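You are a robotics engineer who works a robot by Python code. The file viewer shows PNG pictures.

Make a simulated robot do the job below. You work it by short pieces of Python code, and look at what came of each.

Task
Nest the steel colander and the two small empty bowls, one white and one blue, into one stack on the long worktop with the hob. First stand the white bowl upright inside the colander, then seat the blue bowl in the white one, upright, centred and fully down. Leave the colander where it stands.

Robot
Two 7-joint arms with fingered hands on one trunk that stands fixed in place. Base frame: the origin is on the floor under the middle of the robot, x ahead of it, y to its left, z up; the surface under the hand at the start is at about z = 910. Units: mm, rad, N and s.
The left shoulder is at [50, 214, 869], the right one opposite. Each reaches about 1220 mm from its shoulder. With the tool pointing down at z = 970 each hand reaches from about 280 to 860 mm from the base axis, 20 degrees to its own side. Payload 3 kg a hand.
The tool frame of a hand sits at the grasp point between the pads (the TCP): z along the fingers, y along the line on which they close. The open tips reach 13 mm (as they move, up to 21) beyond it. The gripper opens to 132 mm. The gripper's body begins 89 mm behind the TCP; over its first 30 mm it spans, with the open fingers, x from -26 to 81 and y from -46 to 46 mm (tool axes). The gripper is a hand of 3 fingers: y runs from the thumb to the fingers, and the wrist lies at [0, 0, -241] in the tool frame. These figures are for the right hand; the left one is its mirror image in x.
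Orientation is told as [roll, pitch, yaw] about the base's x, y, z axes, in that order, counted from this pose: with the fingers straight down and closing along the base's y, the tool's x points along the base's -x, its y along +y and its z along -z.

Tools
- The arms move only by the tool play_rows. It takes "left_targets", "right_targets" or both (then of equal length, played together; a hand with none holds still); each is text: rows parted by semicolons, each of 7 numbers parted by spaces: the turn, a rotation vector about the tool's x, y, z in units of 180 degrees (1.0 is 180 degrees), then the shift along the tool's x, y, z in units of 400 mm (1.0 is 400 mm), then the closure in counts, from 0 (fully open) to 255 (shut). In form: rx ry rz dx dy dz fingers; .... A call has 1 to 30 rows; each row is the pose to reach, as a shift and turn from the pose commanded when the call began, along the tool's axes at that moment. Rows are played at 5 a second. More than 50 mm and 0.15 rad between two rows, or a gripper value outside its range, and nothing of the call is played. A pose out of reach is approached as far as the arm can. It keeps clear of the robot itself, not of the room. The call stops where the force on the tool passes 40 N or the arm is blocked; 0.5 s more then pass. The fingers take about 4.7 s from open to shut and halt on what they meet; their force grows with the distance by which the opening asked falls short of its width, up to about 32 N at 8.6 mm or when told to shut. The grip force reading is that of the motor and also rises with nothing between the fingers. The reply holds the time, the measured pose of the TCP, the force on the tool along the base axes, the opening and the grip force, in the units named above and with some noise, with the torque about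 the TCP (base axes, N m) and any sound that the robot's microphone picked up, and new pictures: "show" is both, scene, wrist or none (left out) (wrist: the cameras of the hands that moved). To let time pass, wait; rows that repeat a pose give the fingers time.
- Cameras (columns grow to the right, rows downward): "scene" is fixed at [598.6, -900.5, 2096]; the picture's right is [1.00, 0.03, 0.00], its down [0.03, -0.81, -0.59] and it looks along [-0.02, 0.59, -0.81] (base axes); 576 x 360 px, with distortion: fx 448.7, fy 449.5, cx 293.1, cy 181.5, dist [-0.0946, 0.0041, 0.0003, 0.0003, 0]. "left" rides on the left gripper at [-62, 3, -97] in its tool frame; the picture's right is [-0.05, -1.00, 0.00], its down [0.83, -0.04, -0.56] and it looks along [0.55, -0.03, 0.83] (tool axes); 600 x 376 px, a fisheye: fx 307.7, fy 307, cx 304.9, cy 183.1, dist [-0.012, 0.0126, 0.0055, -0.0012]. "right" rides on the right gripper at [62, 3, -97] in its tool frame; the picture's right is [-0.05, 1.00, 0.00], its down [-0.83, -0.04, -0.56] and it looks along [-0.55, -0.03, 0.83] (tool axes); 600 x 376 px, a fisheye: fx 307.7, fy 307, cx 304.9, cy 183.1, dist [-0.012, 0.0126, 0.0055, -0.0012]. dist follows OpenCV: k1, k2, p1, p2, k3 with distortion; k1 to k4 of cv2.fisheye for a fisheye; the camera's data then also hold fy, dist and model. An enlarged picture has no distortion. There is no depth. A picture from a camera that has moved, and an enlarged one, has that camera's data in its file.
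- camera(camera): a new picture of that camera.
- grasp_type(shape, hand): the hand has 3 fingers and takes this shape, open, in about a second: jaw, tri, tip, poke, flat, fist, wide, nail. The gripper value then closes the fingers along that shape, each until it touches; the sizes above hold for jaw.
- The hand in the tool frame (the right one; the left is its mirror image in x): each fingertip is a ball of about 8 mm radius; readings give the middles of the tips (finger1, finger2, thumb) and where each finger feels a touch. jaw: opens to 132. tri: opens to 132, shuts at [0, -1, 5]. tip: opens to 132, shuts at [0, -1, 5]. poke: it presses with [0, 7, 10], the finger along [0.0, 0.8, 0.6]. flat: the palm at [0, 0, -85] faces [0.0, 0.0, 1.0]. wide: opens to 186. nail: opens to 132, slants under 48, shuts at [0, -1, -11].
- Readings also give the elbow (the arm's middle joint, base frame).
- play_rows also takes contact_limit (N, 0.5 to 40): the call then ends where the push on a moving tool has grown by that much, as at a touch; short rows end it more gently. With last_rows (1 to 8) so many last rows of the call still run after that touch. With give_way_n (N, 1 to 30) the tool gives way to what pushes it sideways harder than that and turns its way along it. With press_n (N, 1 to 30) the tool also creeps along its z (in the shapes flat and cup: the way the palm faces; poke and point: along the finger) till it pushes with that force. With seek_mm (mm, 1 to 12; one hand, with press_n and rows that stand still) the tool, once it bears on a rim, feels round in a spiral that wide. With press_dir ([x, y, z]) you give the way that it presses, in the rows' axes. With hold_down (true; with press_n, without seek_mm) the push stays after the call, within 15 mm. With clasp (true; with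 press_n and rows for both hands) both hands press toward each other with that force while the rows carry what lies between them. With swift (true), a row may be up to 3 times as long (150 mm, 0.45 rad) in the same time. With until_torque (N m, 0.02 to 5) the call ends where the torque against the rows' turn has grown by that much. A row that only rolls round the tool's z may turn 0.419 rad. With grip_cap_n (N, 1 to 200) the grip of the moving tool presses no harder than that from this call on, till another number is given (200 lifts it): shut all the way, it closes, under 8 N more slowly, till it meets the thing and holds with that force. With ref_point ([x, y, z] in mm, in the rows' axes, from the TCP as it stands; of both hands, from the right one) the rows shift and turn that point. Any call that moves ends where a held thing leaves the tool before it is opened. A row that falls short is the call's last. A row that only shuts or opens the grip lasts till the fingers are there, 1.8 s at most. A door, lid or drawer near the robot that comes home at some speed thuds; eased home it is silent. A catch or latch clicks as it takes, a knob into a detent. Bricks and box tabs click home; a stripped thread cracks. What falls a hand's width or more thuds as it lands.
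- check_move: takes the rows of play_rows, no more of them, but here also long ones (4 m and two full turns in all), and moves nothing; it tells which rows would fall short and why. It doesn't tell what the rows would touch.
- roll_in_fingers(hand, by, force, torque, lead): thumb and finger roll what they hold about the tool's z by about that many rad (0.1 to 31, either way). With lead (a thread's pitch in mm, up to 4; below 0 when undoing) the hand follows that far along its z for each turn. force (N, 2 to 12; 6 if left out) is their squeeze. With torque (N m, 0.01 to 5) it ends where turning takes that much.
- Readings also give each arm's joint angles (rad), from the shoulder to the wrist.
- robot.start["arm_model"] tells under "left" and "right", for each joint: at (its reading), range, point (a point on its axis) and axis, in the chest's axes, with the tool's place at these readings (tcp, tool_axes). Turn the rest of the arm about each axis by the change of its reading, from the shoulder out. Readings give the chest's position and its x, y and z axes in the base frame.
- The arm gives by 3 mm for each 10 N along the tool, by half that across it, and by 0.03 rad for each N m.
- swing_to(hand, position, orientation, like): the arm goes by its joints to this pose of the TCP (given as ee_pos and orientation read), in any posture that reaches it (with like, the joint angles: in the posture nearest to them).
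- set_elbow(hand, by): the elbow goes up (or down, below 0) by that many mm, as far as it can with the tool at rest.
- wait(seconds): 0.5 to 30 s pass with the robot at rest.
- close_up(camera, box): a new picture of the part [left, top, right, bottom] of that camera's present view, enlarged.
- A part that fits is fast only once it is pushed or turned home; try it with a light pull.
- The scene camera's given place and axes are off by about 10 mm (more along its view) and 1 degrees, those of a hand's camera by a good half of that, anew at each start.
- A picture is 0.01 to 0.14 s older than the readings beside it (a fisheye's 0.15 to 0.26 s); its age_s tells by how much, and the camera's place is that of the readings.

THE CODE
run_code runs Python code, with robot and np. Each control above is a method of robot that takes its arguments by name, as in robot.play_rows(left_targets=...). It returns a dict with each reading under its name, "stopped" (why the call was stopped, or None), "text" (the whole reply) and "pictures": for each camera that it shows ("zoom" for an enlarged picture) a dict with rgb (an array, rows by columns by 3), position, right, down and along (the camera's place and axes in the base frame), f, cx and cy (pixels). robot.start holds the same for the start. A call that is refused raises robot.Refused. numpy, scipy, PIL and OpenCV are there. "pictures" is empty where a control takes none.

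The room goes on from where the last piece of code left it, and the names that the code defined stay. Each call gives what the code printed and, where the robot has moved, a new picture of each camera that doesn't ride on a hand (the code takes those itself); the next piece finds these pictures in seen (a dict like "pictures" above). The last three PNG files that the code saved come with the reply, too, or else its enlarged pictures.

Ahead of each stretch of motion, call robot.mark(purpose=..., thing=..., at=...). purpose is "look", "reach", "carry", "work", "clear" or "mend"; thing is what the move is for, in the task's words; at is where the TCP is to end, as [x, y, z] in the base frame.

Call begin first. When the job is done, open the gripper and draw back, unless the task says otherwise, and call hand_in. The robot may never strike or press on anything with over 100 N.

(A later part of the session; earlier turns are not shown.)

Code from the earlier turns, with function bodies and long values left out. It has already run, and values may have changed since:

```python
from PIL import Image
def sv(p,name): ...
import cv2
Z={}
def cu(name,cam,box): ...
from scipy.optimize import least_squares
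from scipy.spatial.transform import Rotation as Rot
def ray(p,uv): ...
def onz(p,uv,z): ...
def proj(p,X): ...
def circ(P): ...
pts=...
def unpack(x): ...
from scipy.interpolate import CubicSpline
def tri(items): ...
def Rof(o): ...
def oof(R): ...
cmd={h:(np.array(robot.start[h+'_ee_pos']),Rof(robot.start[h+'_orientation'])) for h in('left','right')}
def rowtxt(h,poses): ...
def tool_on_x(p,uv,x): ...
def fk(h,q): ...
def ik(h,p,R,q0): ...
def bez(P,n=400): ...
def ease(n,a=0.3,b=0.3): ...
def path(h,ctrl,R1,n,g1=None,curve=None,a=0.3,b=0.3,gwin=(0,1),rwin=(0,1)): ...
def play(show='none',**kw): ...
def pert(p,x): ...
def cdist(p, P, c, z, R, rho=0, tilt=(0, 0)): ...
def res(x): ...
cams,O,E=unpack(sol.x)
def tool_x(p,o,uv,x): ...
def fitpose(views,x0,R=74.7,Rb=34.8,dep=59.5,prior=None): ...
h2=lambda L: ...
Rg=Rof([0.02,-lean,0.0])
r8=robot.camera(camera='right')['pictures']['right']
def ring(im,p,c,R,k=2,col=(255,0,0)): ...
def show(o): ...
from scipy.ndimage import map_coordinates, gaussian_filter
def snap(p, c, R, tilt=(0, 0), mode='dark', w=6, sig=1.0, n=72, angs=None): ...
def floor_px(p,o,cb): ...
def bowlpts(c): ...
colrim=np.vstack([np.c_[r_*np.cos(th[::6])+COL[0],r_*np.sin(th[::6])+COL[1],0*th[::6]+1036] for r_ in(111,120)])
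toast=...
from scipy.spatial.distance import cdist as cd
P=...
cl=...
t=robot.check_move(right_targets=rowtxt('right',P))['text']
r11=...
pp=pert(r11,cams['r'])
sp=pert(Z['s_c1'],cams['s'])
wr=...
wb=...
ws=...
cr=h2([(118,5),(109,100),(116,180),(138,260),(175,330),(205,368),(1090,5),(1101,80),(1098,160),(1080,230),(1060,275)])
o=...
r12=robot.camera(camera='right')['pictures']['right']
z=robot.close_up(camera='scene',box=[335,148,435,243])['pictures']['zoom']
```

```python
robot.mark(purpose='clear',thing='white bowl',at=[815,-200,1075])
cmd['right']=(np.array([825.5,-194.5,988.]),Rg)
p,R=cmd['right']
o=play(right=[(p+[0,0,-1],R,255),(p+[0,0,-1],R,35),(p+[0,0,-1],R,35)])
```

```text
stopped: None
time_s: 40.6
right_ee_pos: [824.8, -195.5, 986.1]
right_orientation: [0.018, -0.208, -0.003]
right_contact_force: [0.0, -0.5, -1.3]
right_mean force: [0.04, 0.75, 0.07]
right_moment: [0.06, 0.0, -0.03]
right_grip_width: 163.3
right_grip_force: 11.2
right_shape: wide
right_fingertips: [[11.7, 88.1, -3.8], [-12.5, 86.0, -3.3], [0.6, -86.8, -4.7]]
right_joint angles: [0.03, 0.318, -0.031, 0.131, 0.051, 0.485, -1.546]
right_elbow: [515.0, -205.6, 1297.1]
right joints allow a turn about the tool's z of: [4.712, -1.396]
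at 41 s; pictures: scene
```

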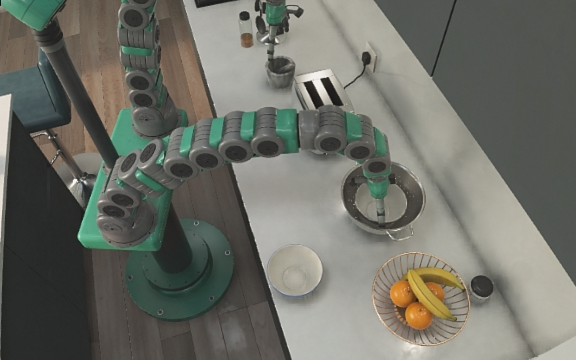

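```python
p,R=cmd['right']
o=play(right=path('right',[p+[0,0,50],p+[0,0,70],p+[-10,-5,88]],Rg,6,a=0.5,b=0.15)); o_up=o
r13=robot.camera(camera='right')['pictures']['right']
if o['stopped'] is None:
    robot.mark(purpose='reach',thing='blue bowl',at=[588.5,-406,962.5])
    o=play(right=path('right',[[780,-230,1105],[590,-406,1100],[588.5,-406,1060],[588.5,-406,1015]],Rg,13,g1=10,gwin=(0.3,0.9),a=0.2)); o_b=o
    r14=robot.camera(camera='right')['pictures']['right']
    im=cv2.resize(r14['rgb'],None,fx=2,fy=2,interpolation=cv2.INTER_CUBIC)
    ring(im,pert(r14,cams['r']),[586,-404.3,978.5],74.7)
    Image.fromarray(im).save('r.png')
    z=robot.close_up(camera='scene',box=[335,148,435,243])['pictures']['zoom']; Z['s_c3']=z
    Image.fromarray(z['rgb']).resize((1152,716),Image.LANCZOS).save('a.png')
```

```text
stopped: None
time_s: 42.4
right_ee_pos: [815.3, -198.6, 1072.9]
right_orientation: [0.019, -0.208, -0.003]
right_contact_force: [0.2, -0.5, 0.3]
right_moment: [0.01, 0.01, 0.03]
right_grip_width: 162.4
right_grip_force: 0.2
right_shape: wide
right_fingertips: [[11.7, 88.1, -3.8], [-12.1, 88.1, -3.9], [-0.1, -88.2, -4.9]]
right_joint angles: [0.035, 0.321, -0.026, 0.054, 0.049, 0.583, -1.543]
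right_elbow: [505.4, -212.0, 1323.9]
right joints allow a turn about the tool's z of: [4.712, -1.571]
stopped: None
time_s: 45.4
right_ee_pos: [587.6, -406.0, 1011.9]
right_orientation: [0.019, -0.208, -0.003]
right_contact_force: [-0.8, -0.6, -0.1]
right_moment: [0.0, -0.02, -0.01]
right_grip_width: 180.1
right_grip_force: 0.2
right_shape: wide
right_fingertips: [[11.5, 98.0, -10.2], [-12.3, 97.7, -9.6], [-1.0, -97.8, -12.2]]
right_joint angles: [0.276, 0.112, 0.117, 0.391, -0.148, 0.349, -1.883]
right_elbow: [312.9, -357.0, 1406.6]
right joints allow a turn about the tool's z of: [5.411, -1.396]
at 45 s; pictures: scene, r.png, a.png
```

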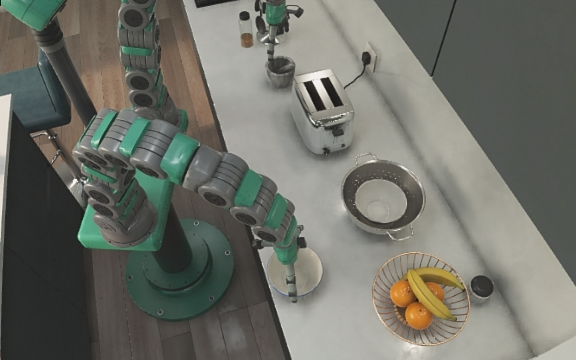

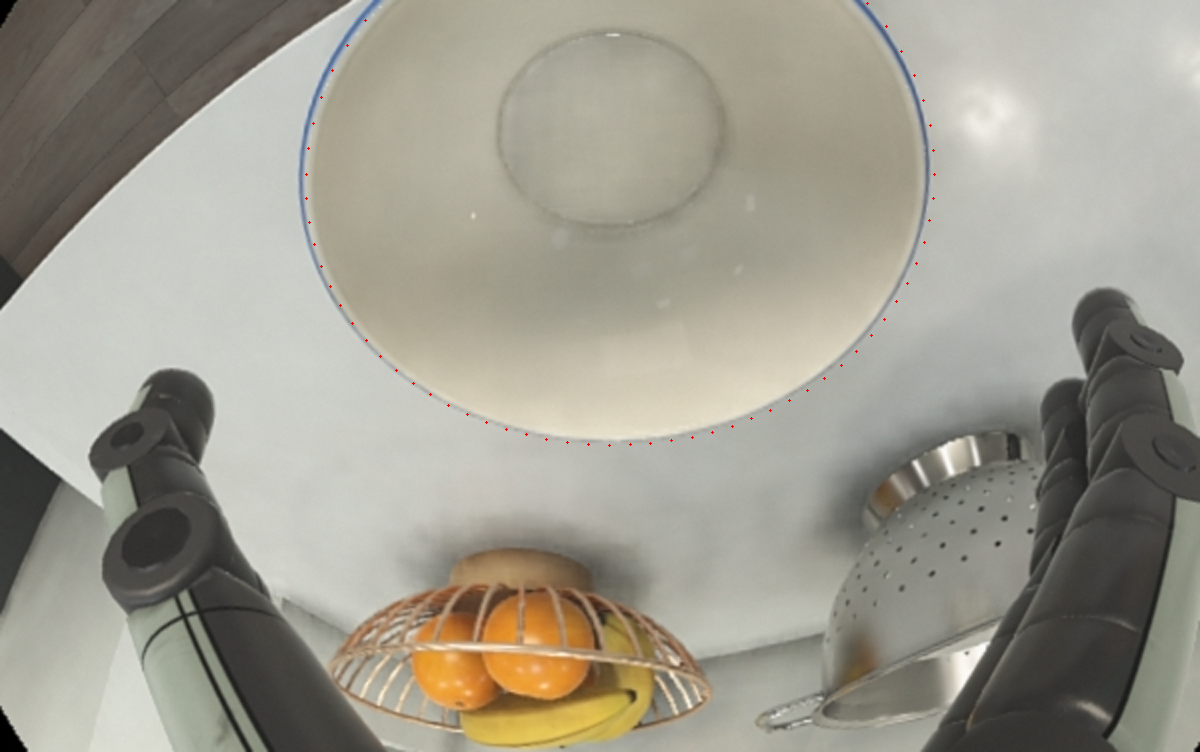

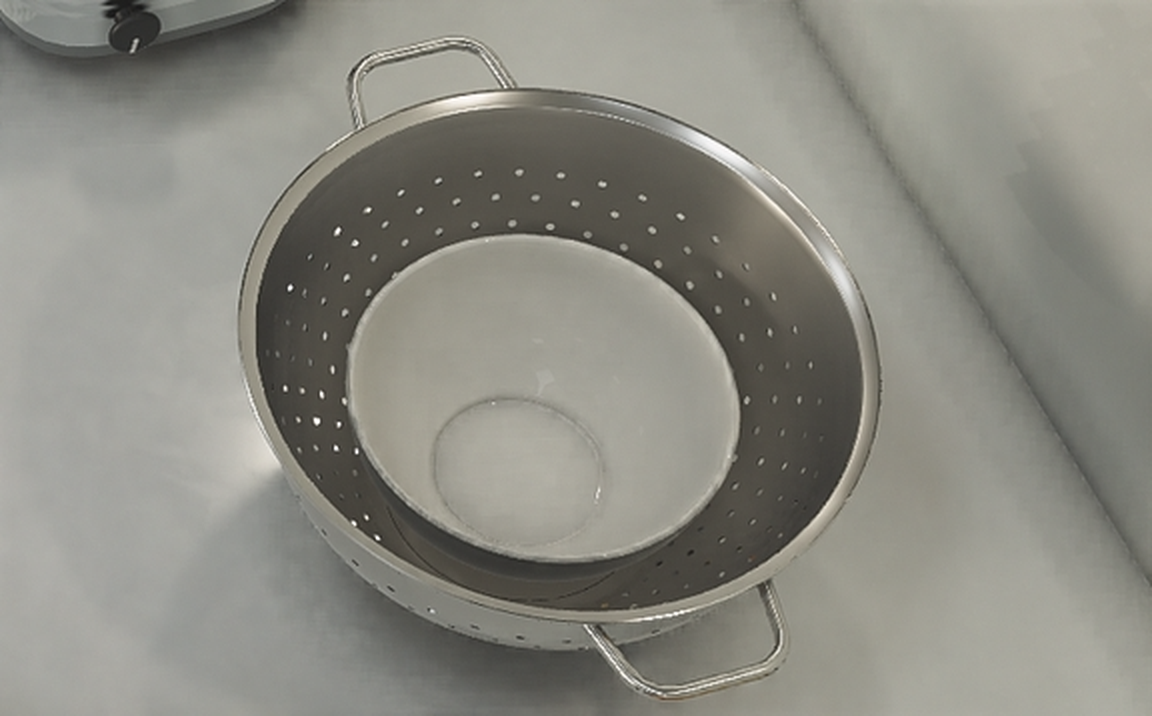

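```python
def autofit(p,c,n=2,rimangs=None):
    x=np.r_[c,0,0]
    for i in range(n):
        ax=Rot.from_rotvec([x[3],x[4],0]).as_matrix()[:,2]
        rim=snap(p,x[:3]-1.5*ax,74.7,x[3:],mode='edge',w=5,angs=rimangs); bt=snap(p,x[:3]-59.5*ax,34.8,x[3:],w=5)
        x,e=fitpose([(p,rim,bt)],x)
    return x,e
pp=pert(r14,cams['r'])
br=h2([(372,3),(325,75),(301,150),(302,215),(325,285),(375,355),(450,407),(530,433),(610,441),(700,430),(790,393),(860,337),(910,260),(930,175),(922,100),(895,38),(865,3)])
bb=h2([(498,130),(513,78),(555,43),(612,32),(670,44),(710,80),(725,128),(708,180),(665,215),(610,227),(552,214),(513,178)])
xb,e=fitpose([(pp,br,bb)],[586,-404,978,0,0]); print('blue',xb,e)
print('white on top, earlier',autofit(pert(r8,cams['r']),[446,28,979]))
xw,e=autofit(pert(r13,cams['r']),[825.5,-192,1001]); print('white in colander',xw,e)
ws=h2([(346,390),(357,330),(392,280),(450,246),(520,234),(590,244),(660,278),(712,330),(738,390),(738,440),(712,497),(660,541),(600,559),(540,561),(470,545),(410,507),(365,452)])
print(np.round(circ(onz(pert(Z['s_c3'],cams['s']),ws,1000)),1))
im=cv2.resize(r13['rgb'],None,fx=2,fy=2,interpolation=cv2.INTER_CUBIC); ring(im,pert(r13,cams['r']),xw[:3]-[0,0,1.5],74.7); Image.fromarray(im).save('r.png')
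```

```text
blue [ 585.403 -405.06   979.344   -0.014    0.013] 0.7484576918587582
white on top, earlier (array([445.384,  27.864, 975.907,  -0.002,  -0.034]), np.float64(1.2699962325008003))
white in colander [ 825.143 -193.572 1001.943   -0.008   -0.013] 0.9001766201609097
[ 825.1 -190.7   74.7    0.3]
at 45 s; pictures: r.png
```

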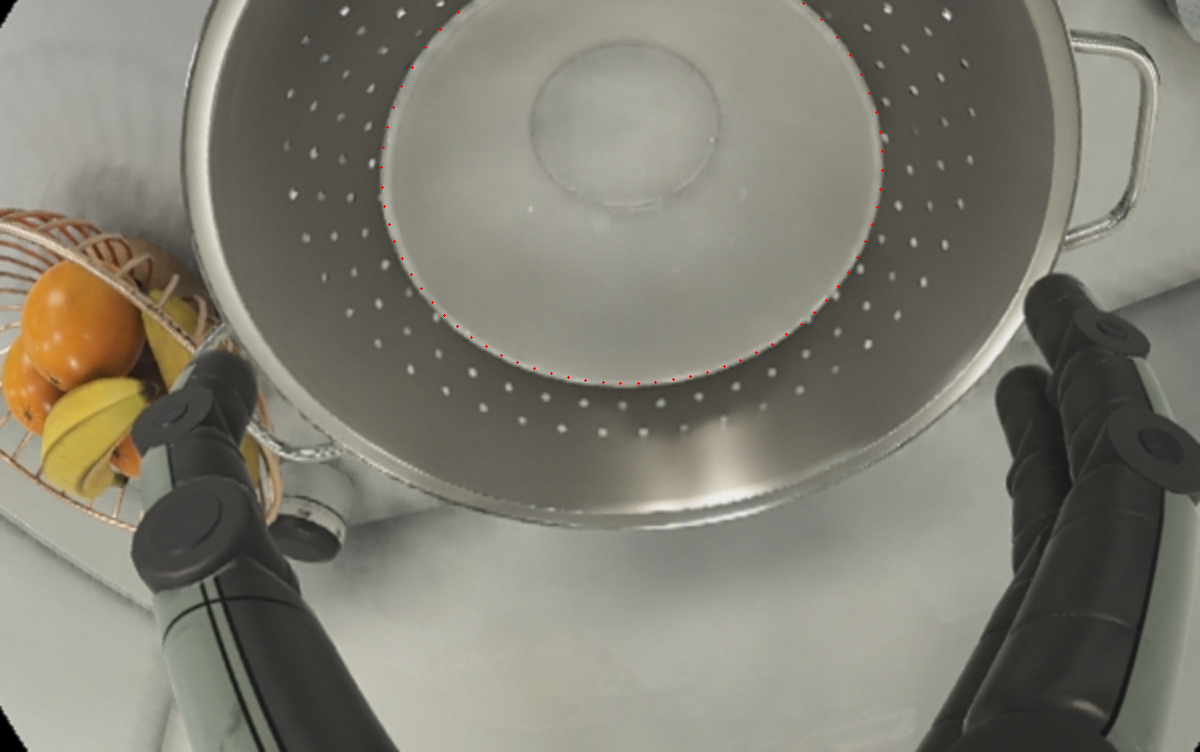

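```python
G=np.array([587.7,-406.8,963.5])
robot.mark(purpose='reach',thing='blue bowl',at=list(G))
o=play(right=path('right',[G],Rg,5,g1=16))
G[2]+=np.clip(962.3-o['right_ee_pos'][2],-2,2)
o=play(right=[(G,Rg,255)]*4+[(G+[0,0,1],Rg,255)]*2+[(G+[0,0,2],Rg,255)]*2)
```

```text
stopped: None
time_s: 46.9
right_ee_pos: [587.2, -405.5, 960.6]
right_orientation: [0.019, -0.207, -0.003]
right_contact_force: [-0.2, -1.2, 0.5]
right_moment: [0.01, 0.0, -0.01]
right_grip_width: 171.2
right_grip_force: 0.0
right_shape: wide
right_fingertips: [[11.5, 93.9, -8.6], [-11.8, 95.4, -9.4], [-0.6, -97.3, -9.9]]
right_joint angles: [0.29, 0.124, 0.122, 0.421, -0.166, 0.298, -1.88]
right_elbow: [331.4, -361.8, 1385.0]
right joints allow a turn about the tool's z of: [5.411, -1.396]
stopped: None
time_s: 49.0
right_ee_pos: [586.9, -405.9, 964.8]
right_orientation: [0.018, -0.208, -0.003]
right_contact_force: [0.5, 0.1, -0.1]
right_moment: [-0.03, 0.03, -0.01]
right_grip_width: 147.4
right_grip_force: 32.0
right_shape: wide
right_fingertips: [[12.0, 78.4, 0.4], [-11.9, 78.9, 0.7], [0.5, -82.0, -1.3]]
right_touch: [[11.7, 73.4, -14.6], [-9.8, 73.3, -11.0], [0.9, -74.9, -15.1]]
right_joint angles: [0.288, 0.122, 0.122, 0.419, -0.166, 0.302, -1.88]
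right_elbow: [326.6, -361.3, 1381.9]
right joints allow a turn about the tool's z of: [5.411, -1.396]
at 49 s; pictures: scene
```

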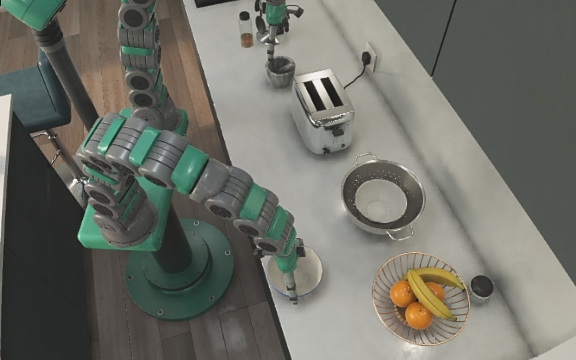

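```python
robot.mark(purpose='carry',thing='blue bowl',at=[826,-194,1003])
p,R=cmd['right']
# plan the carry before moving
keep=cmd['right']; cmd['right']=(p+[0,0,11],Rg)
PC=path('right',[p+[0,0,90],[600,-380,1135],[740,-230,1140],[822,-196,1150],[826,-194,1110],[826,-194,1060]],Rg,24,a=0.3,b=0.3)
print('clearance',min(cd(bowlpts(p_+[0,2,12]),colrim).min() for p_,_,_ in PC))
cmd['right']=keep
t=robot.check_move(right_targets=rowtxt('right',PC))['text']; print(t)
assert t.startswith('every') and min(cd(bowlpts(p_+[0,2,12]),colrim).min() for p_,_,_ in PC)>15
o=play(right=[(p+[0,0,dz],R,255) for dz in (1,2.5,4.5,7.5,11)])
ok=o['stopped'] is None and o['right_contact_force'][2]<-1.8 and o['right_touch'][2][2]<-12.5
if ok:
    o=play(right=PC); o_c2=o
r15=robot.camera(camera='right')['pictures']['right']
Image.fromarray(r15['rgb']).resize((1200,752),Image.LANCZOS).save('r.png')
z=robot.close_up(camera='scene',box=[335,148,435,243])['pictures']['zoom']; Z['s_c4']=z
Image.fromarray(z['rgb']).resize((1152,716),Image.LANCZOS).save('a.png')
```

```text
clearance 29.374907347439578
every row is in reach
right fingertips at the last pose, as now bent (base frame): [[814.0, -115.0, 1056.0], [837.0, -115.0, 1061.0], [825.0, -276.0, 1057.0]]
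stopped: None
time_s: 50.3
right_ee_pos: [587.3, -407.2, 976.5]
right_orientation: [0.019, -0.21, -0.003]
right_contact_force: [0.5, 0.3, -3.6]
right_moment: [-0.01, -0.01, -0.01]
right_grip_width: 145.9
right_grip_force: 32.3
right_shape: wide
right_fingertips: [[12.0, 78.4, 0.4], [-11.9, 78.9, 0.7], [0.5, -82.0, -1.3]]
right_touch: [[10.7, 73.6, -13.9], [-9.6, 73.1, -9.5], [0.9, -74.1, -14.7]]
right_joint angles: [0.284, 0.119, 0.124, 0.414, -0.166, 0.312, -1.88]
right_elbow: [323.6, -358.9, 1390.4]
right joints allow a turn about the tool's z of: [5.411, -1.396]
stopped: None
time_s: 55.4
right_ee_pos: [825.6, -193.2, 1057.7]
right_orientation: [0.019, -0.208, -0.003]
right_contact_force: [0.6, -1.3, -3.2]
right_moment: [-0.03, 0.0, -0.02]
right_grip_width: 146.0
right_grip_force: 31.9
right_shape: wide
right_fingertips: [[12.0, 78.4, 0.4], [-12.0, 79.5, 2.3], [0.5, -82.0, -1.3]]
right_touch: [[10.5, 72.0, -13.9], [-10.2, 72.9, -9.3], [0.6, -74.3, -15.0]]
right_joint angles: [-0.005, 0.337, -0.009, 0.044, 0.024, 0.583, -1.543]
right_elbow: [516.5, -206.0, 1308.4]
right joints allow a turn about the tool's z of: [4.712, -1.571]
at 55 s; pictures: scene, r.png, a.png
```

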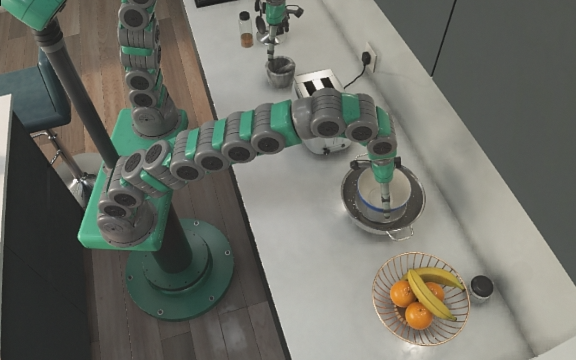

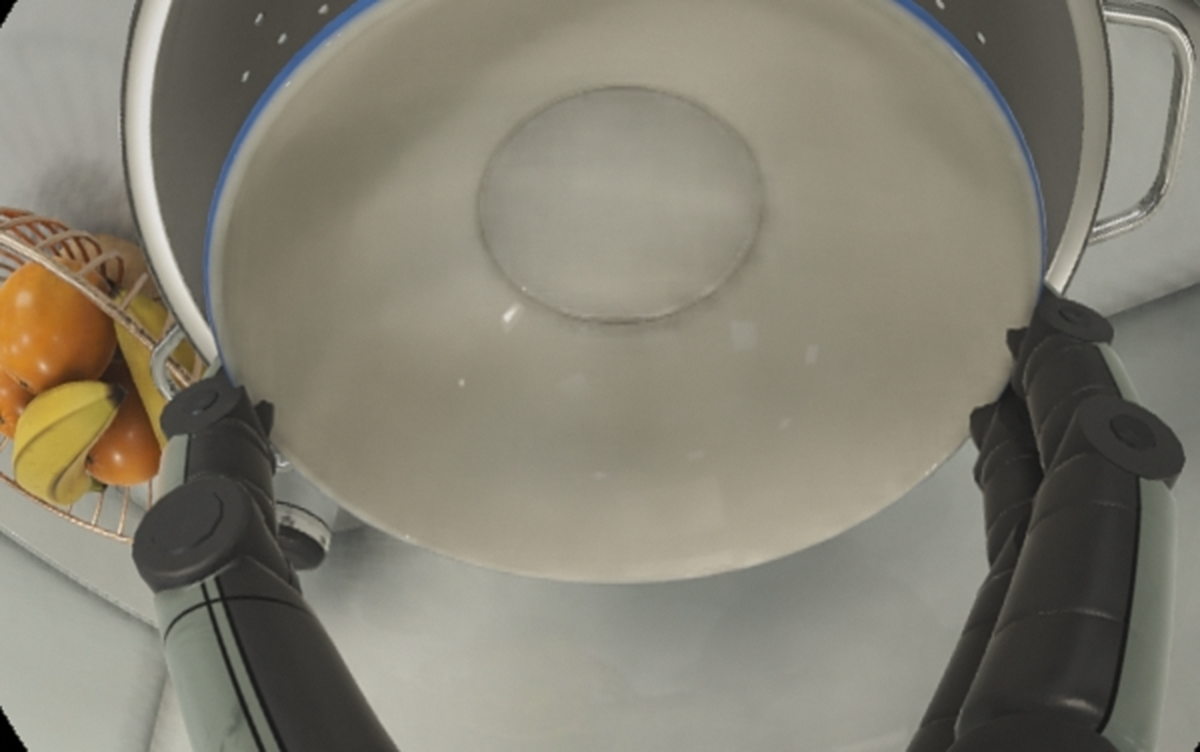

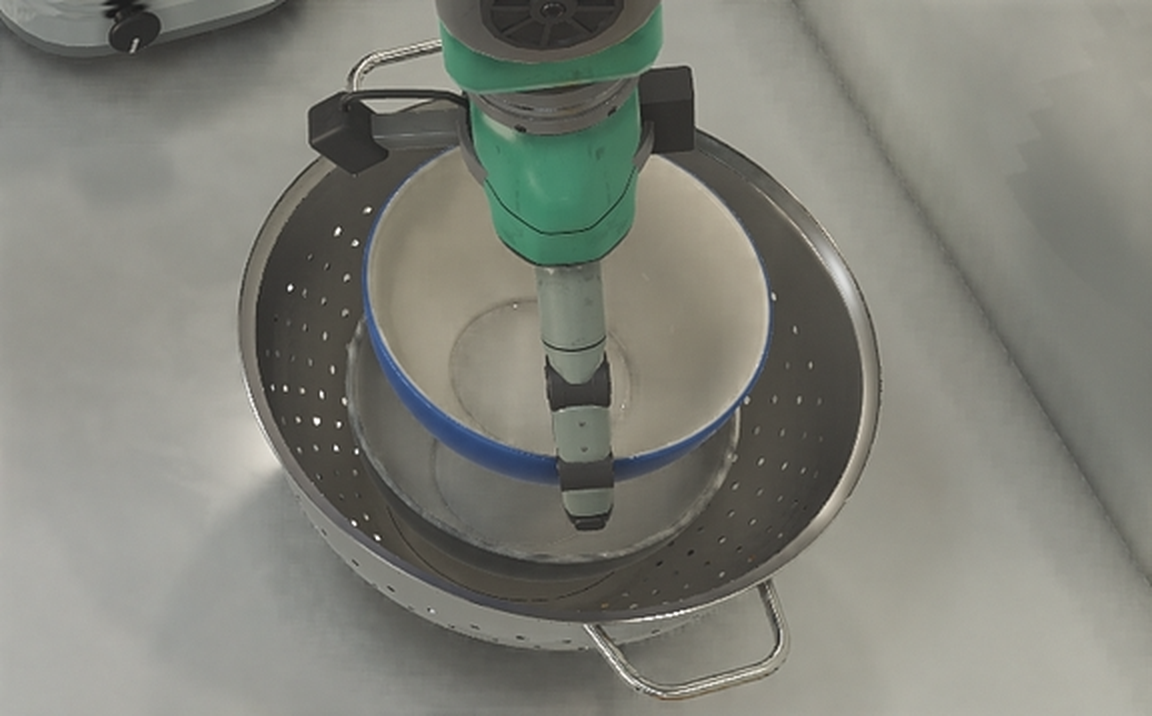

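```python
pp=pert(r15,cams['r']); sp=pert(Z['s_c4'],cams['s'])
br=h2([(362,2),(290,62),(238,140),(209,220),(204,290),(220,360),(300,480),(380,532),(480,567),(610,583),(750,568),(860,523),(945,460),(1043,280),(1043,205),(1015,120),(965,50),(905,2)])
bb=h2([(478,200),(497,143),(550,101),(622,86),(695,101),(745,142),(764,198),(748,258),(697,305),(620,322),(548,306),(497,262)])
bs=h2([(362,280),(375,222),(410,175),(450,148),(680,165),(730,210),(763,265),(774,320),(760,377),(722,425),(665,456),(620,465),(535,459),(460,433),(402,385),(372,330)])
for V in([(pp,br,bb)],[(pp,br,bb),(sp,bs,None)]):
    x,e=fitpose(V,[826,-190,1073,0,0]); print(x,np.degrees(x[3:]),e)
print('scene only',np.round(circ(onz(sp,bs,1070.5)),1))
angs=np.r_[np.arange(-60,61,6),np.arange(105,150,4),np.arange(-150,-104,4)]
print('auto blue',autofit(pp,[824,-192,1072],rimangs=angs))
print('auto white held high',autofit(pert(r11,cams['r']),[828.6,-187,1073.7],rimangs=angs))
print('auto white set',autofit(pert(r12,cams['r']),[825,-192,1002],rimangs=angs))
cr=h2([(130,5),(119,100),(125,185),(147,265),(185,335),(203,360),(1101,5),(1112,85),(1108,170),(1092,235),(1070,290)])
for zz in(1033,1034,1035): print(zz,np.round(circ(onz(pp,cr,zz)),1))
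```

```text
[ 824.017 -193.043 1072.12    -0.004    0.016] [-0.205  0.922] 0.7753899746036242
[ 823.535 -192.583 1071.929   -0.011    0.006] [-0.631  0.369] 1.108219843202796
scene only [ 822.7 -191.8   74.8    0.4]
auto blue (array([ 825.202, -193.204, 1071.465,   -0.002,    0.021]), np.float64(0.978883985986159))
auto white held high (array([ 828.75 , -186.867, 1073.848,   -0.006,    0.015]), np.float64(1.4150936395700187))
auto white set (array([ 824.928, -192.097, 1003.353,   -0.008,    0.007]), np.float64(1.1618424492966926))
1033 [ 826.4 -192.4  121.1    0.4]
1034 [ 825.7 -192.4  120.     0.4]
1035 [ 824.9 -192.4  118.9    0.4]
at 55 s; pictures: none, as the robot has not moved
```

```python
T=np.array([828.2,-193.3])
robot.mark(purpose='carry',thing='blue bowl',at=[828.2,-193.3,1002])
o=play(right=path('right',[np.r_[T,1045],np.r_[T,1022]],Rg,5,b=0.15))
if o['stopped'] is None and o['right_contact_force'][2]<-1.5:
    o=play(right=[(np.r_[T,zz],Rg,255) for zz in np.arange(1019.5,992,-2.5)],contact_limit=5)
o_d2=o
r16=robot.camera(camera='right')['pictures']['right']
Image.fromarray(r16['rgb']).resize((1200,752),Image.LANCZOS).save('r.png')
z=robot.close_up(camera='scene',box=[345,168,415,232])['pictures']['zoom']; Z['s_c5']=z
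Image.fromarray(z['rgb']).resize((1152,716),Image.LANCZOS).save('a.png')
print(autofit(pert(r16,cams['r']),np.array(o['right_ee_pos'])+[-1,0,14],rimangs=angs))
```

```text
stopped: None
time_s: 56.7
right_ee_pos: [828.0, -194.5, 1020.3]
right_orientation: [0.019, -0.21, -0.003]
right_contact_force: [0.4, 0.5, -3.2]
right_moment: [0.01, -0.03, 0.02]
right_grip_width: 146.0
right_grip_force: 31.6
right_shape: wide
right_fingertips: [[12.0, 78.4, 0.4], [-12.0, 79.5, 2.3], [0.5, -82.0, -1.3]]
right_touch: [[11.0, 71.8, -13.7], [-10.2, 73.0, -11.3], [0.5, -74.9, -14.7]]
right_joint angles: [-0.003, 0.326, -0.01, 0.089, 0.026, 0.532, -1.546]
right_elbow: [515.1, -204.9, 1302.6]
right joints allow a turn about the tool's z of: [4.712, -1.571]
stopped: stopped in row 6 (right hand): the force on the tool changed by as much as was asked; the commanded pose now lies on the row's line, as far along as the tool got
time_s: 58.4
right_ee_pos: [828.4, -193.9, 1011.5]
right_orientation: [0.019, -0.208, -0.003]
right_contact_force: [0.4, 0.5, -2.5]
right_moment: [-0.01, 0.03, 0.0]
right_grip_width: 146.3
right_grip_force: 31.7
right_shape: wide
right_fingertips: [[11.8, 78.0, 0.9], [-12.1, 77.1, 1.8], [-0.4, -83.0, -1.1]]
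right_touch: [[10.6, 72.0, -14.4], [-10.7, 71.9, -10.0], [0.8, -75.3, -14.5]]
right_joint angles: [-0.003, 0.325, -0.01, 0.099, 0.028, 0.52, -1.546]
right_elbow: [516.2, -205.2, 1298.7]
right joints allow a turn about the tool's z of: [4.712, -1.571]
stopped in row 6 (right hand): the force on the tool changed by as much as was asked; the commanded pose now lies on the row's line, as far along as the tool got
(array([ 827.55 , -192.183, 1025.377,   -0.002,    0.015]), np.float64(0.6646459616570077))
at 58 s; pictures: scene, r.png, a.png
```

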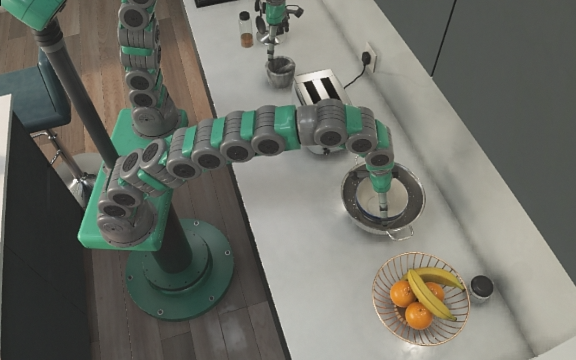

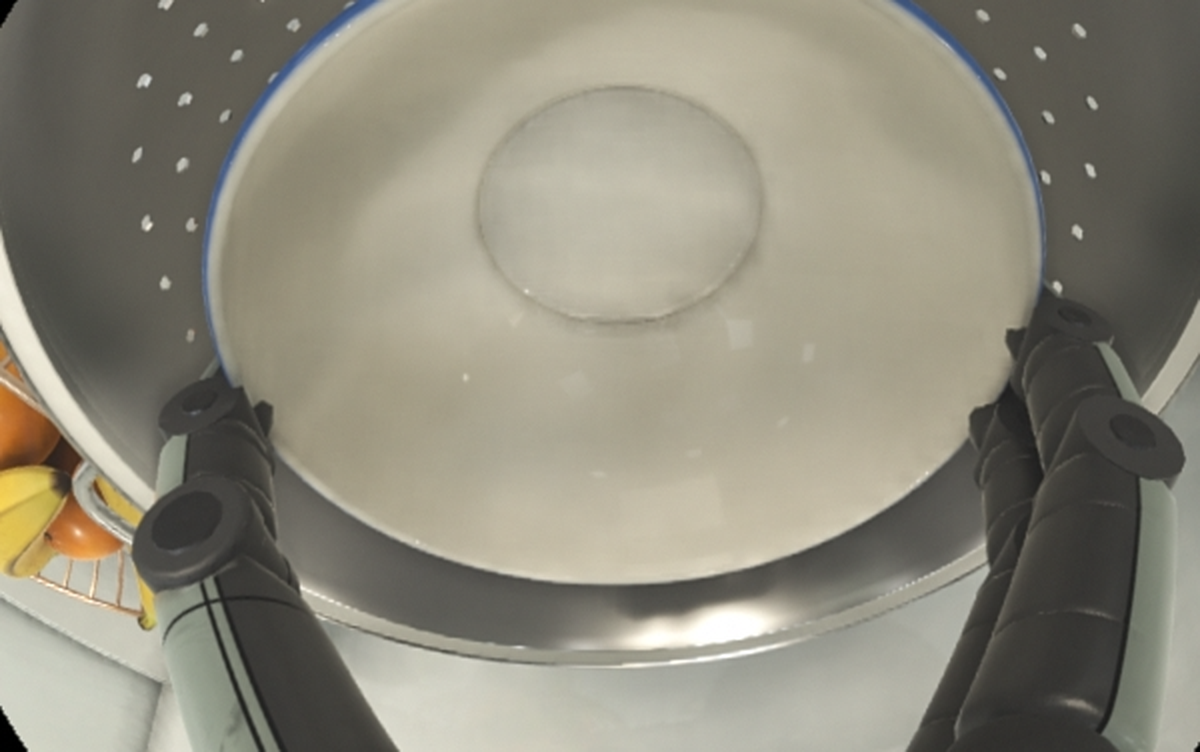

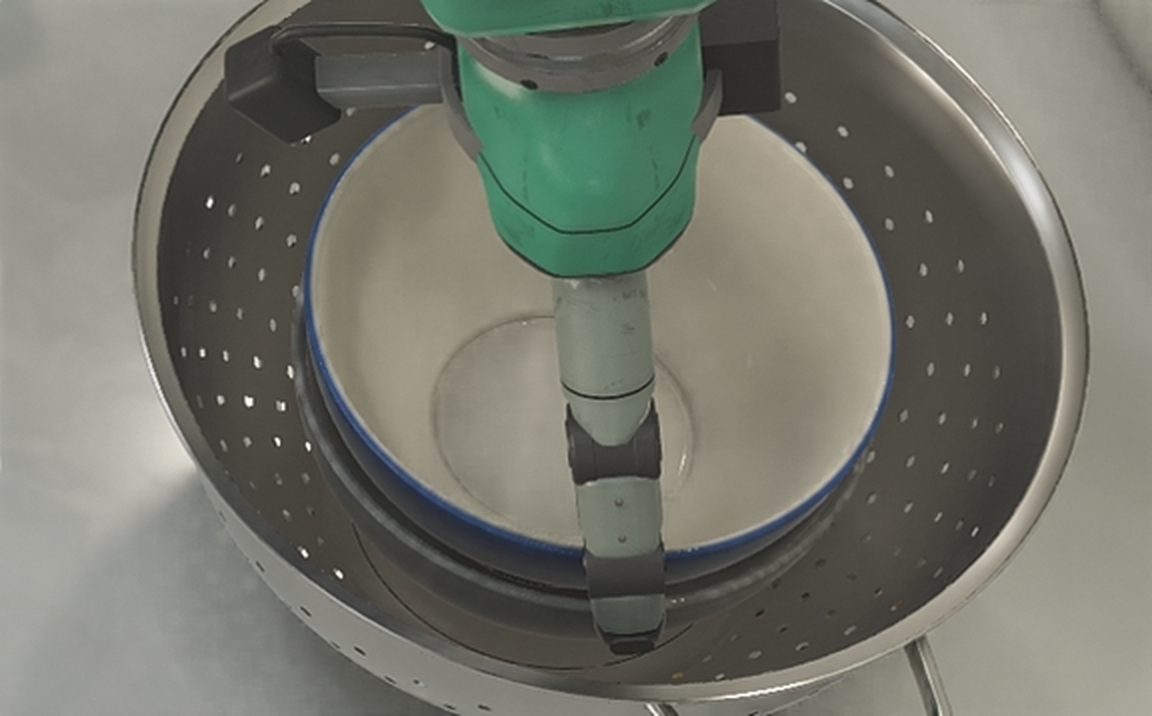

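```python
def profile(p,sil,x,ds):
    sd=CubicSpline(np.arange(len(sil)),np.array(sil,float))(np.linspace(0,len(sil)-1,300))
    Rm=Rot.from_rotvec([x[3],x[4],0]).as_matrix(); c=Rm.T@(p['position']-x[:3]); d=ray(p,sd)@Rm
    out=[]
    for dd in ds:
        X=c+d*((-dd-c[2])/d[:,2])[:,None]; out.append(np.hypot(X[:,0],X[:,1]).min())
    return np.round(out,1)
pl2=pert(Z['l_g2'],cams['l'])
rimL=[(215,420),(238,360),(275,295),(320,237),(365,188),(400,165),(415,175),(408,222),(375,300),(330,378)]
xt=np.array([441.1,-16.8,986.2,.575,-.069])
print(np.round(cdist(pl2,rimL,xt[:2],xt[2],74.7,0,xt[3:]),1))
ds=np.arange(0,64,4); print(ds)
print(profile(pl2,[(408,163),(380,165),(345,172),(305,183),(265,199),(225,219),(190,241),(160,264)],xt,ds))
ps2=pert(Z['s_white.2'],cams['s'])
print(profile(ps2,h2([(290,440),(320,497),(365,552),(420,595),(490,623),(570,632),(650,622),(720,594),(780,545),(820,480),(842,415)]),np.array([443.7,48.8,979.5,0,0]),ds))
z=robot.close_up(camera='scene',box=[352,195,407,230])['pictures']['zoom']
Image.fromarray(np.clip(255*(z['rgb']/255.)**0.6,0,255).astype(np.uint8)).resize((1152,716),Image.LANCZOS).save('a.png')
Image.fromarray(Z['l_g2']['rgb'][140:440,60:440]).resize((1140,900),Image.LANCZOS).save('b.png')
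```

```text
[ 1.   8.7 11.1  7.8  5.1 -0.1 -6.7 -1.6  1.6  2.6]
[ 0  4  8 12 16 20 24 28 32 36 40 44 48 52 56 60]
[74.1 74.  73.4 72.6 71.5 70.2 68.7 66.8 64.5 62.  59.1 55.9 52.3 48.1 43.2 38. ]
[75.1 74.5 73.7 72.7 71.5 70.2 68.7 67.1 65.3 62.7 59.7 56.6 53.5 50.4 47.3 44.2]
at 58 s; pictures: a.png, b.png
```

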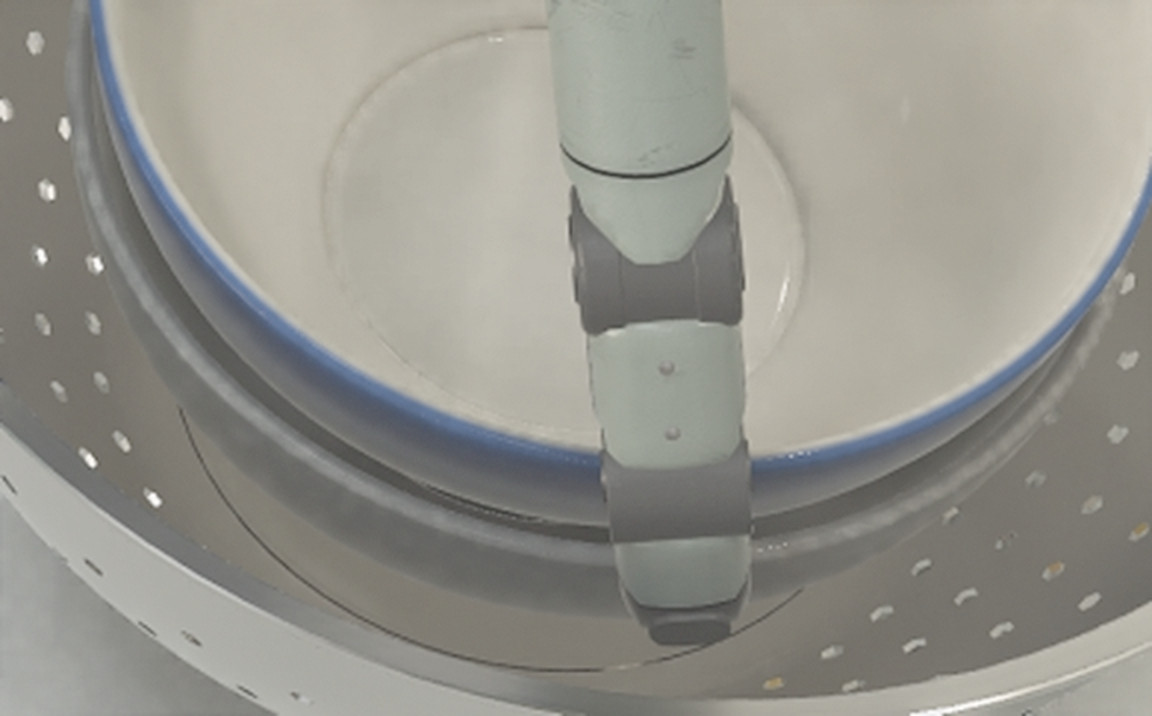

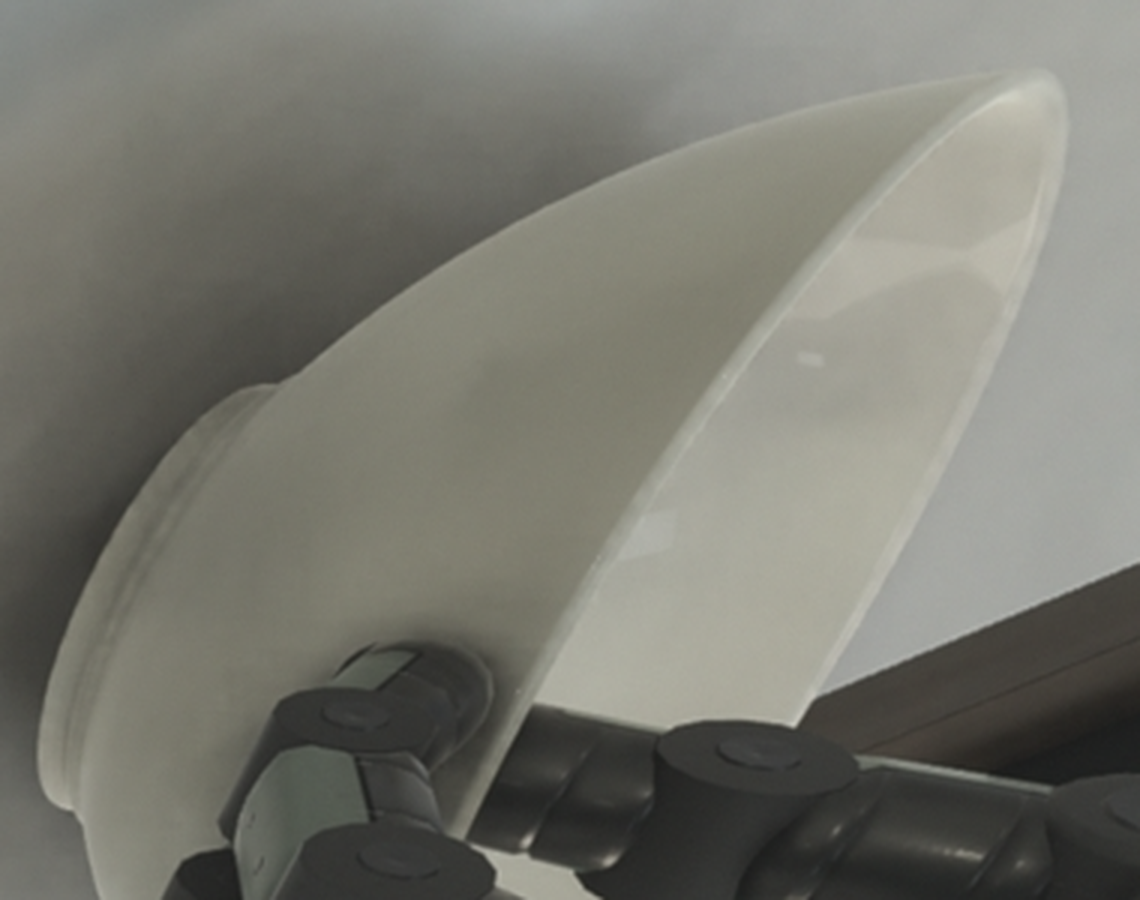

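```python
cmd['right']=(np.r_[T,1012.],Rg); p,R=cmd['right']
robot.mark(purpose='carry',thing='blue bowl',at=[826.2,-193.3,1008])
o=play(right=[(p+d,R,255) for d in ([-1,0,-1],[-2,0,-2],[-2,0,-3],[-2,0,-4],[-2,0,-4],[-2,0,-4])])
r17=robot.camera(camera='right')['pictures']['right']
print(autofit(pert(r17,cams['r']),np.array(o['right_ee_pos'])+[-1,1,14],rimangs=angs))
z=robot.close_up(camera='scene',box=[352,195,407,230])['pictures']['zoom']
Image.fromarray(np.clip(255*(z['rgb']/255.)**0.6,0,255).astype(np.uint8)).resize((1152,716),Image.LANCZOS).save('a.png')
```

```text
stopped: None
time_s: 59.6
right_ee_pos: [825.8, -193.0, 1011.1]
right_orientation: [0.019, -0.208, -0.003]
right_contact_force: [1.0, 0.0, 4.4]
right_mean force: [0.62, -0.23, 4.87]
right_moment: [-0.01, -0.01, 0.01]
right_grip_width: 146.3
right_grip_force: 31.9
right_shape: wide
right_fingertips: [[11.8, 78.0, 0.9], [-12.1, 77.1, 1.8], [0.4, -83.3, -2.4]]
right_touch: [[11.3, 72.0, -13.5], [-9.3, 72.0, -9.7], [0.6, -75.2, -14.7]]
right_joint angles: [-0.002, 0.321, -0.01, 0.105, 0.028, 0.515, -1.546]
right_elbow: [514.1, -204.8, 1301.8]
right joints allow a turn about the tool's z of: [4.712, -1.571]
(array([ 823.886, -192.816, 1024.982,   -0.005,    0.014]), np.float64(0.8342657820324184))
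at 60 s; pictures: scene, a.png
```

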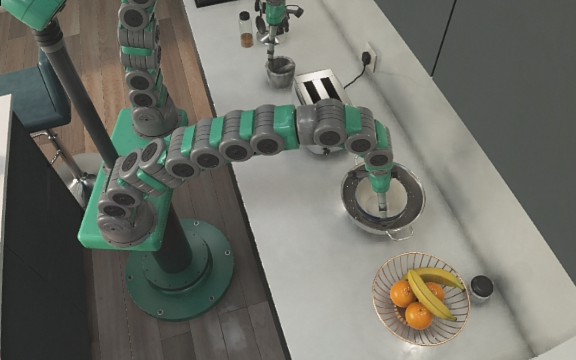

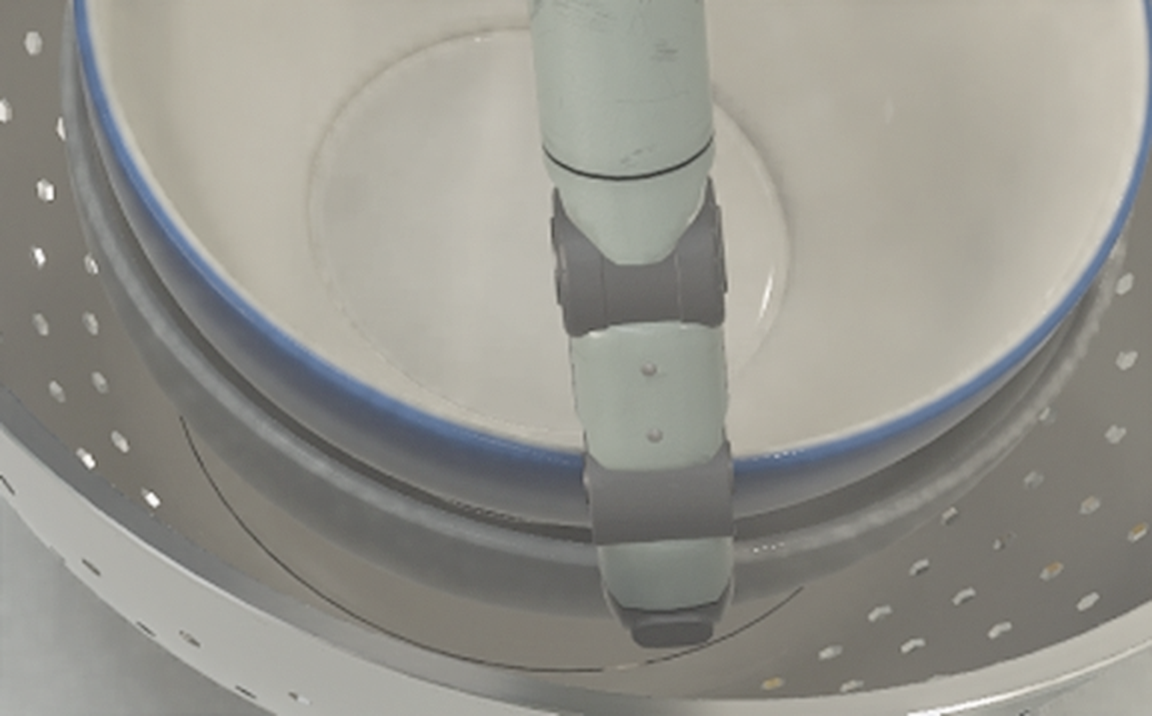

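```python
robot.mark(purpose='clear',thing='blue bowl',at=[620,-240,1170])
p,R=cmd['right']
o=play(right=[(p+[0,0,1],R,33),(p+[0,0,1],R,33),(p+[0,0,1],R,33),(p+[0,0,1],R,33)])
if 'right_touch' not in o or not o['right_touch']:
    p,R=cmd['right']
    o=play(right=path('right',[p+[0,0,40],p+[0,0,60],p+[-12,-2,75]],Rg,6,a=0.5,b=0.15)); o_up2=o
    r18=robot.camera(camera='right')['pictures']['right']
    Image.fromarray(r18['rgb']).resize((1200,752),Image.LANCZOS).save('r.png')
    print(autofit(pert(r18,cams['r']),[825,-193,1024]))
z=robot.close_up(camera='scene',box=[352,195,407,230])['pictures']['zoom']
Image.fromarray(np.clip(255*(z['rgb']/255.)**0.6,0,255).astype(np.uint8)).resize((1152,716),Image.LANCZOS).save('a.png')
```

```text
stopped: None
time_s: 60.9
right_ee_pos: [826.0, -193.1, 1007.1]
right_orientation: [0.019, -0.208, -0.003]
right_contact_force: [0.4, 0.1, 0.3]
right_mean force: [0.56, 0.19, 1.58]
right_moment: [-0.02, 0.05, 0.01]
right_grip_width: 164.7
right_grip_force: 0.0
right_shape: wide
right_fingertips: [[12.4, 90.9, -5.4], [-12.3, 89.5, -4.8], [0.2, -90.8, -7.2]]
right_joint angles: [-0.002, 0.321, -0.01, 0.108, 0.028, 0.513, -1.546]
right_elbow: [516.7, -205.8, 1303.1]
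right joints allow a turn about the tool's z of: [4.712, -1.571]
stopped: None
time_s: 62.6
right_ee_pos: [814.1, -194.7, 1084.1]
right_orientation: [0.019, -0.21, -0.003]
right_contact_force: [-0.4, -0.5, 0.6]
right_moment: [0.0, -0.03, 0.0]
right_grip_width: 162.6
right_grip_force: 0.1
right_shape: wide
right_fingertips: [[11.2, 89.0, -4.5], [-12.1, 88.7, -4.4], [-0.1, -90.2, -5.2]]
right_joint angles: [0.002, 0.326, -0.01, 0.037, 0.03, 0.6, -1.543]
right_elbow: [507.3, -206.4, 1324.0]
right joints allow a turn about the tool's z of: [4.712, -1.571]
(array([ 822.603, -193.876, 1025.704,   -0.   ,    0.015]), np.float64(0.8149598033990306))
at 63 s; pictures: scene, r.png, a.png
```

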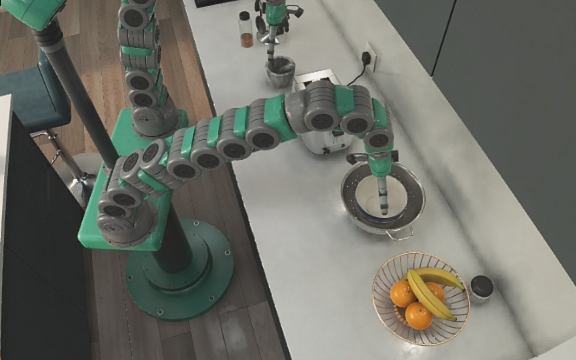

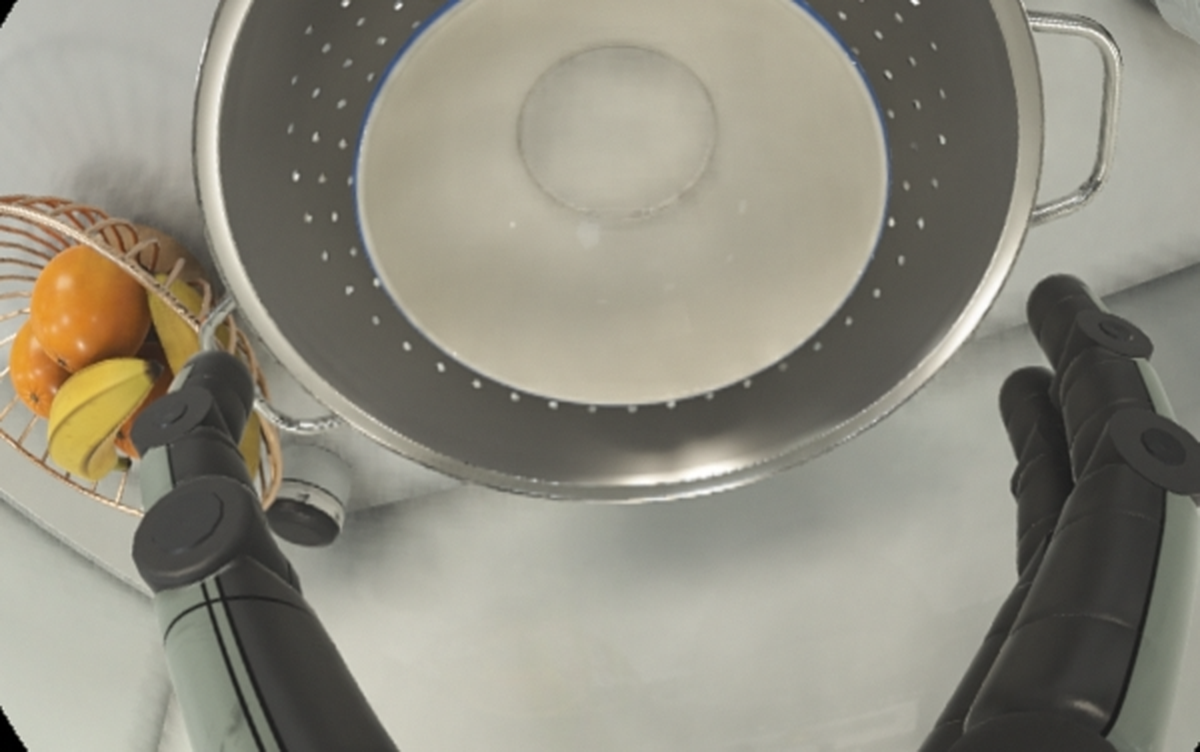

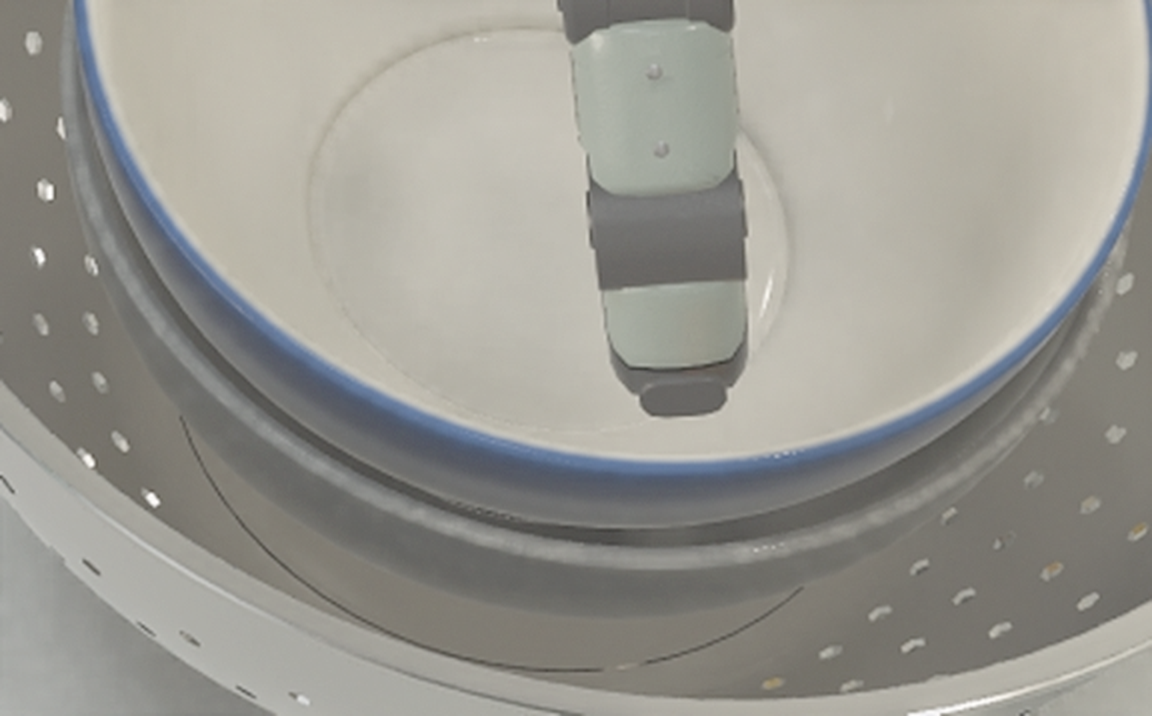

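```python
z=robot.close_up(camera='scene',box=[345,168,415,232])['pictures']['zoom']; Z['s_c6']=z
def warp(p,q):
    s=q['f']/p['f']; M=np.array([[s,0,q['cx']-s*p['cx']],[0,s,q['cy']-s*p['cy']]]); return cv2.warpAffine(p['rgb'],M,(576,358),flags=cv2.INTER_CUBIC)
ims=[warp(Z['s_c3'],z),Z['s_c5']['rgb'],z['rgb']]
g=lambda a:np.clip(255*(a/255.)**0.6*1.5-70,0,255).astype(np.uint8)
Image.fromarray(np.vstack([g(i[150:330,130:470]) for i in ims])).resize((1020,1620),Image.LANCZOS).save('a.png')
# real motion of the hand between first touch and press, from the colander's holes
def holes(p,guess):
    gg=gaussian_filter(p['rgb'].astype(float).mean(2),0.7); out=[]
    for u_,v_ in guess:
        u_,v_=int(u_/2),int(v_/2); w=gg[v_-9:v_+10,u_-9:u_+10]; w=np.clip(w-(np.median(w)+w.max())/2,0,None); yy,xx=np.mgrid[-9:10,-9:10]; out.append((u_+(w*xx).sum()/w.sum(),v_+(w*yy).sum()/w.sum()))
    return np.array(out)
gs=[(200,30),(293,25),(237,55),(145,80),(185,99),(225,117),(137,155),(183,164),(147,223),(165,283),(1079,31),(1040,53),(1092,103),(1091,170),(1077,232)]
A=holes(r16,gs);B=holes(r17,gs); p16=pert(r16,cams['r']); d=ray(p16,A)
zz=np.array([930,940,950,960,970,980,990,1000,1010,1034]); rr=np.array([55,65,75,84,92,97.5,101.5,105,107.5,111])
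X=[]
for dd in d:
    t=np.arange(60,300,.1); Q=p16['position']+t[:,None]*dd; i=np.argmax((np.hypot(Q[:,0]-825.7,Q[:,1]+192)>np.interp(Q[:,2],zz,rr))&(Q[:,2]<1034)); X.append(Q[i])
X=np.array(X)
s=least_squares(lambda t:(proj(p16,X-t)-B).ravel(),np.zeros(3)); print('hand moved',s.x,np.std(s.fun))
cu('r_fin','right',[165,0,460,215])
```

```text
hand moved [-2.089 -0.068 -0.337] 0.17610472756383072
r_fin (600, 600, 3) {'position': array([ 731.9, -194.4, 1166.1]), 'right': array([0.049, 0.998, 0.033]), 'down': array([ 0.698, -0.058,  0.714]), 'along': array([ 0.715, -0.012, -0.699]), 'f': 497.0, 'cx': 281.2, 'cy': 459.9, 'age_s': 0.188}
at 63 s; pictures: a.png, r_fin.png
```

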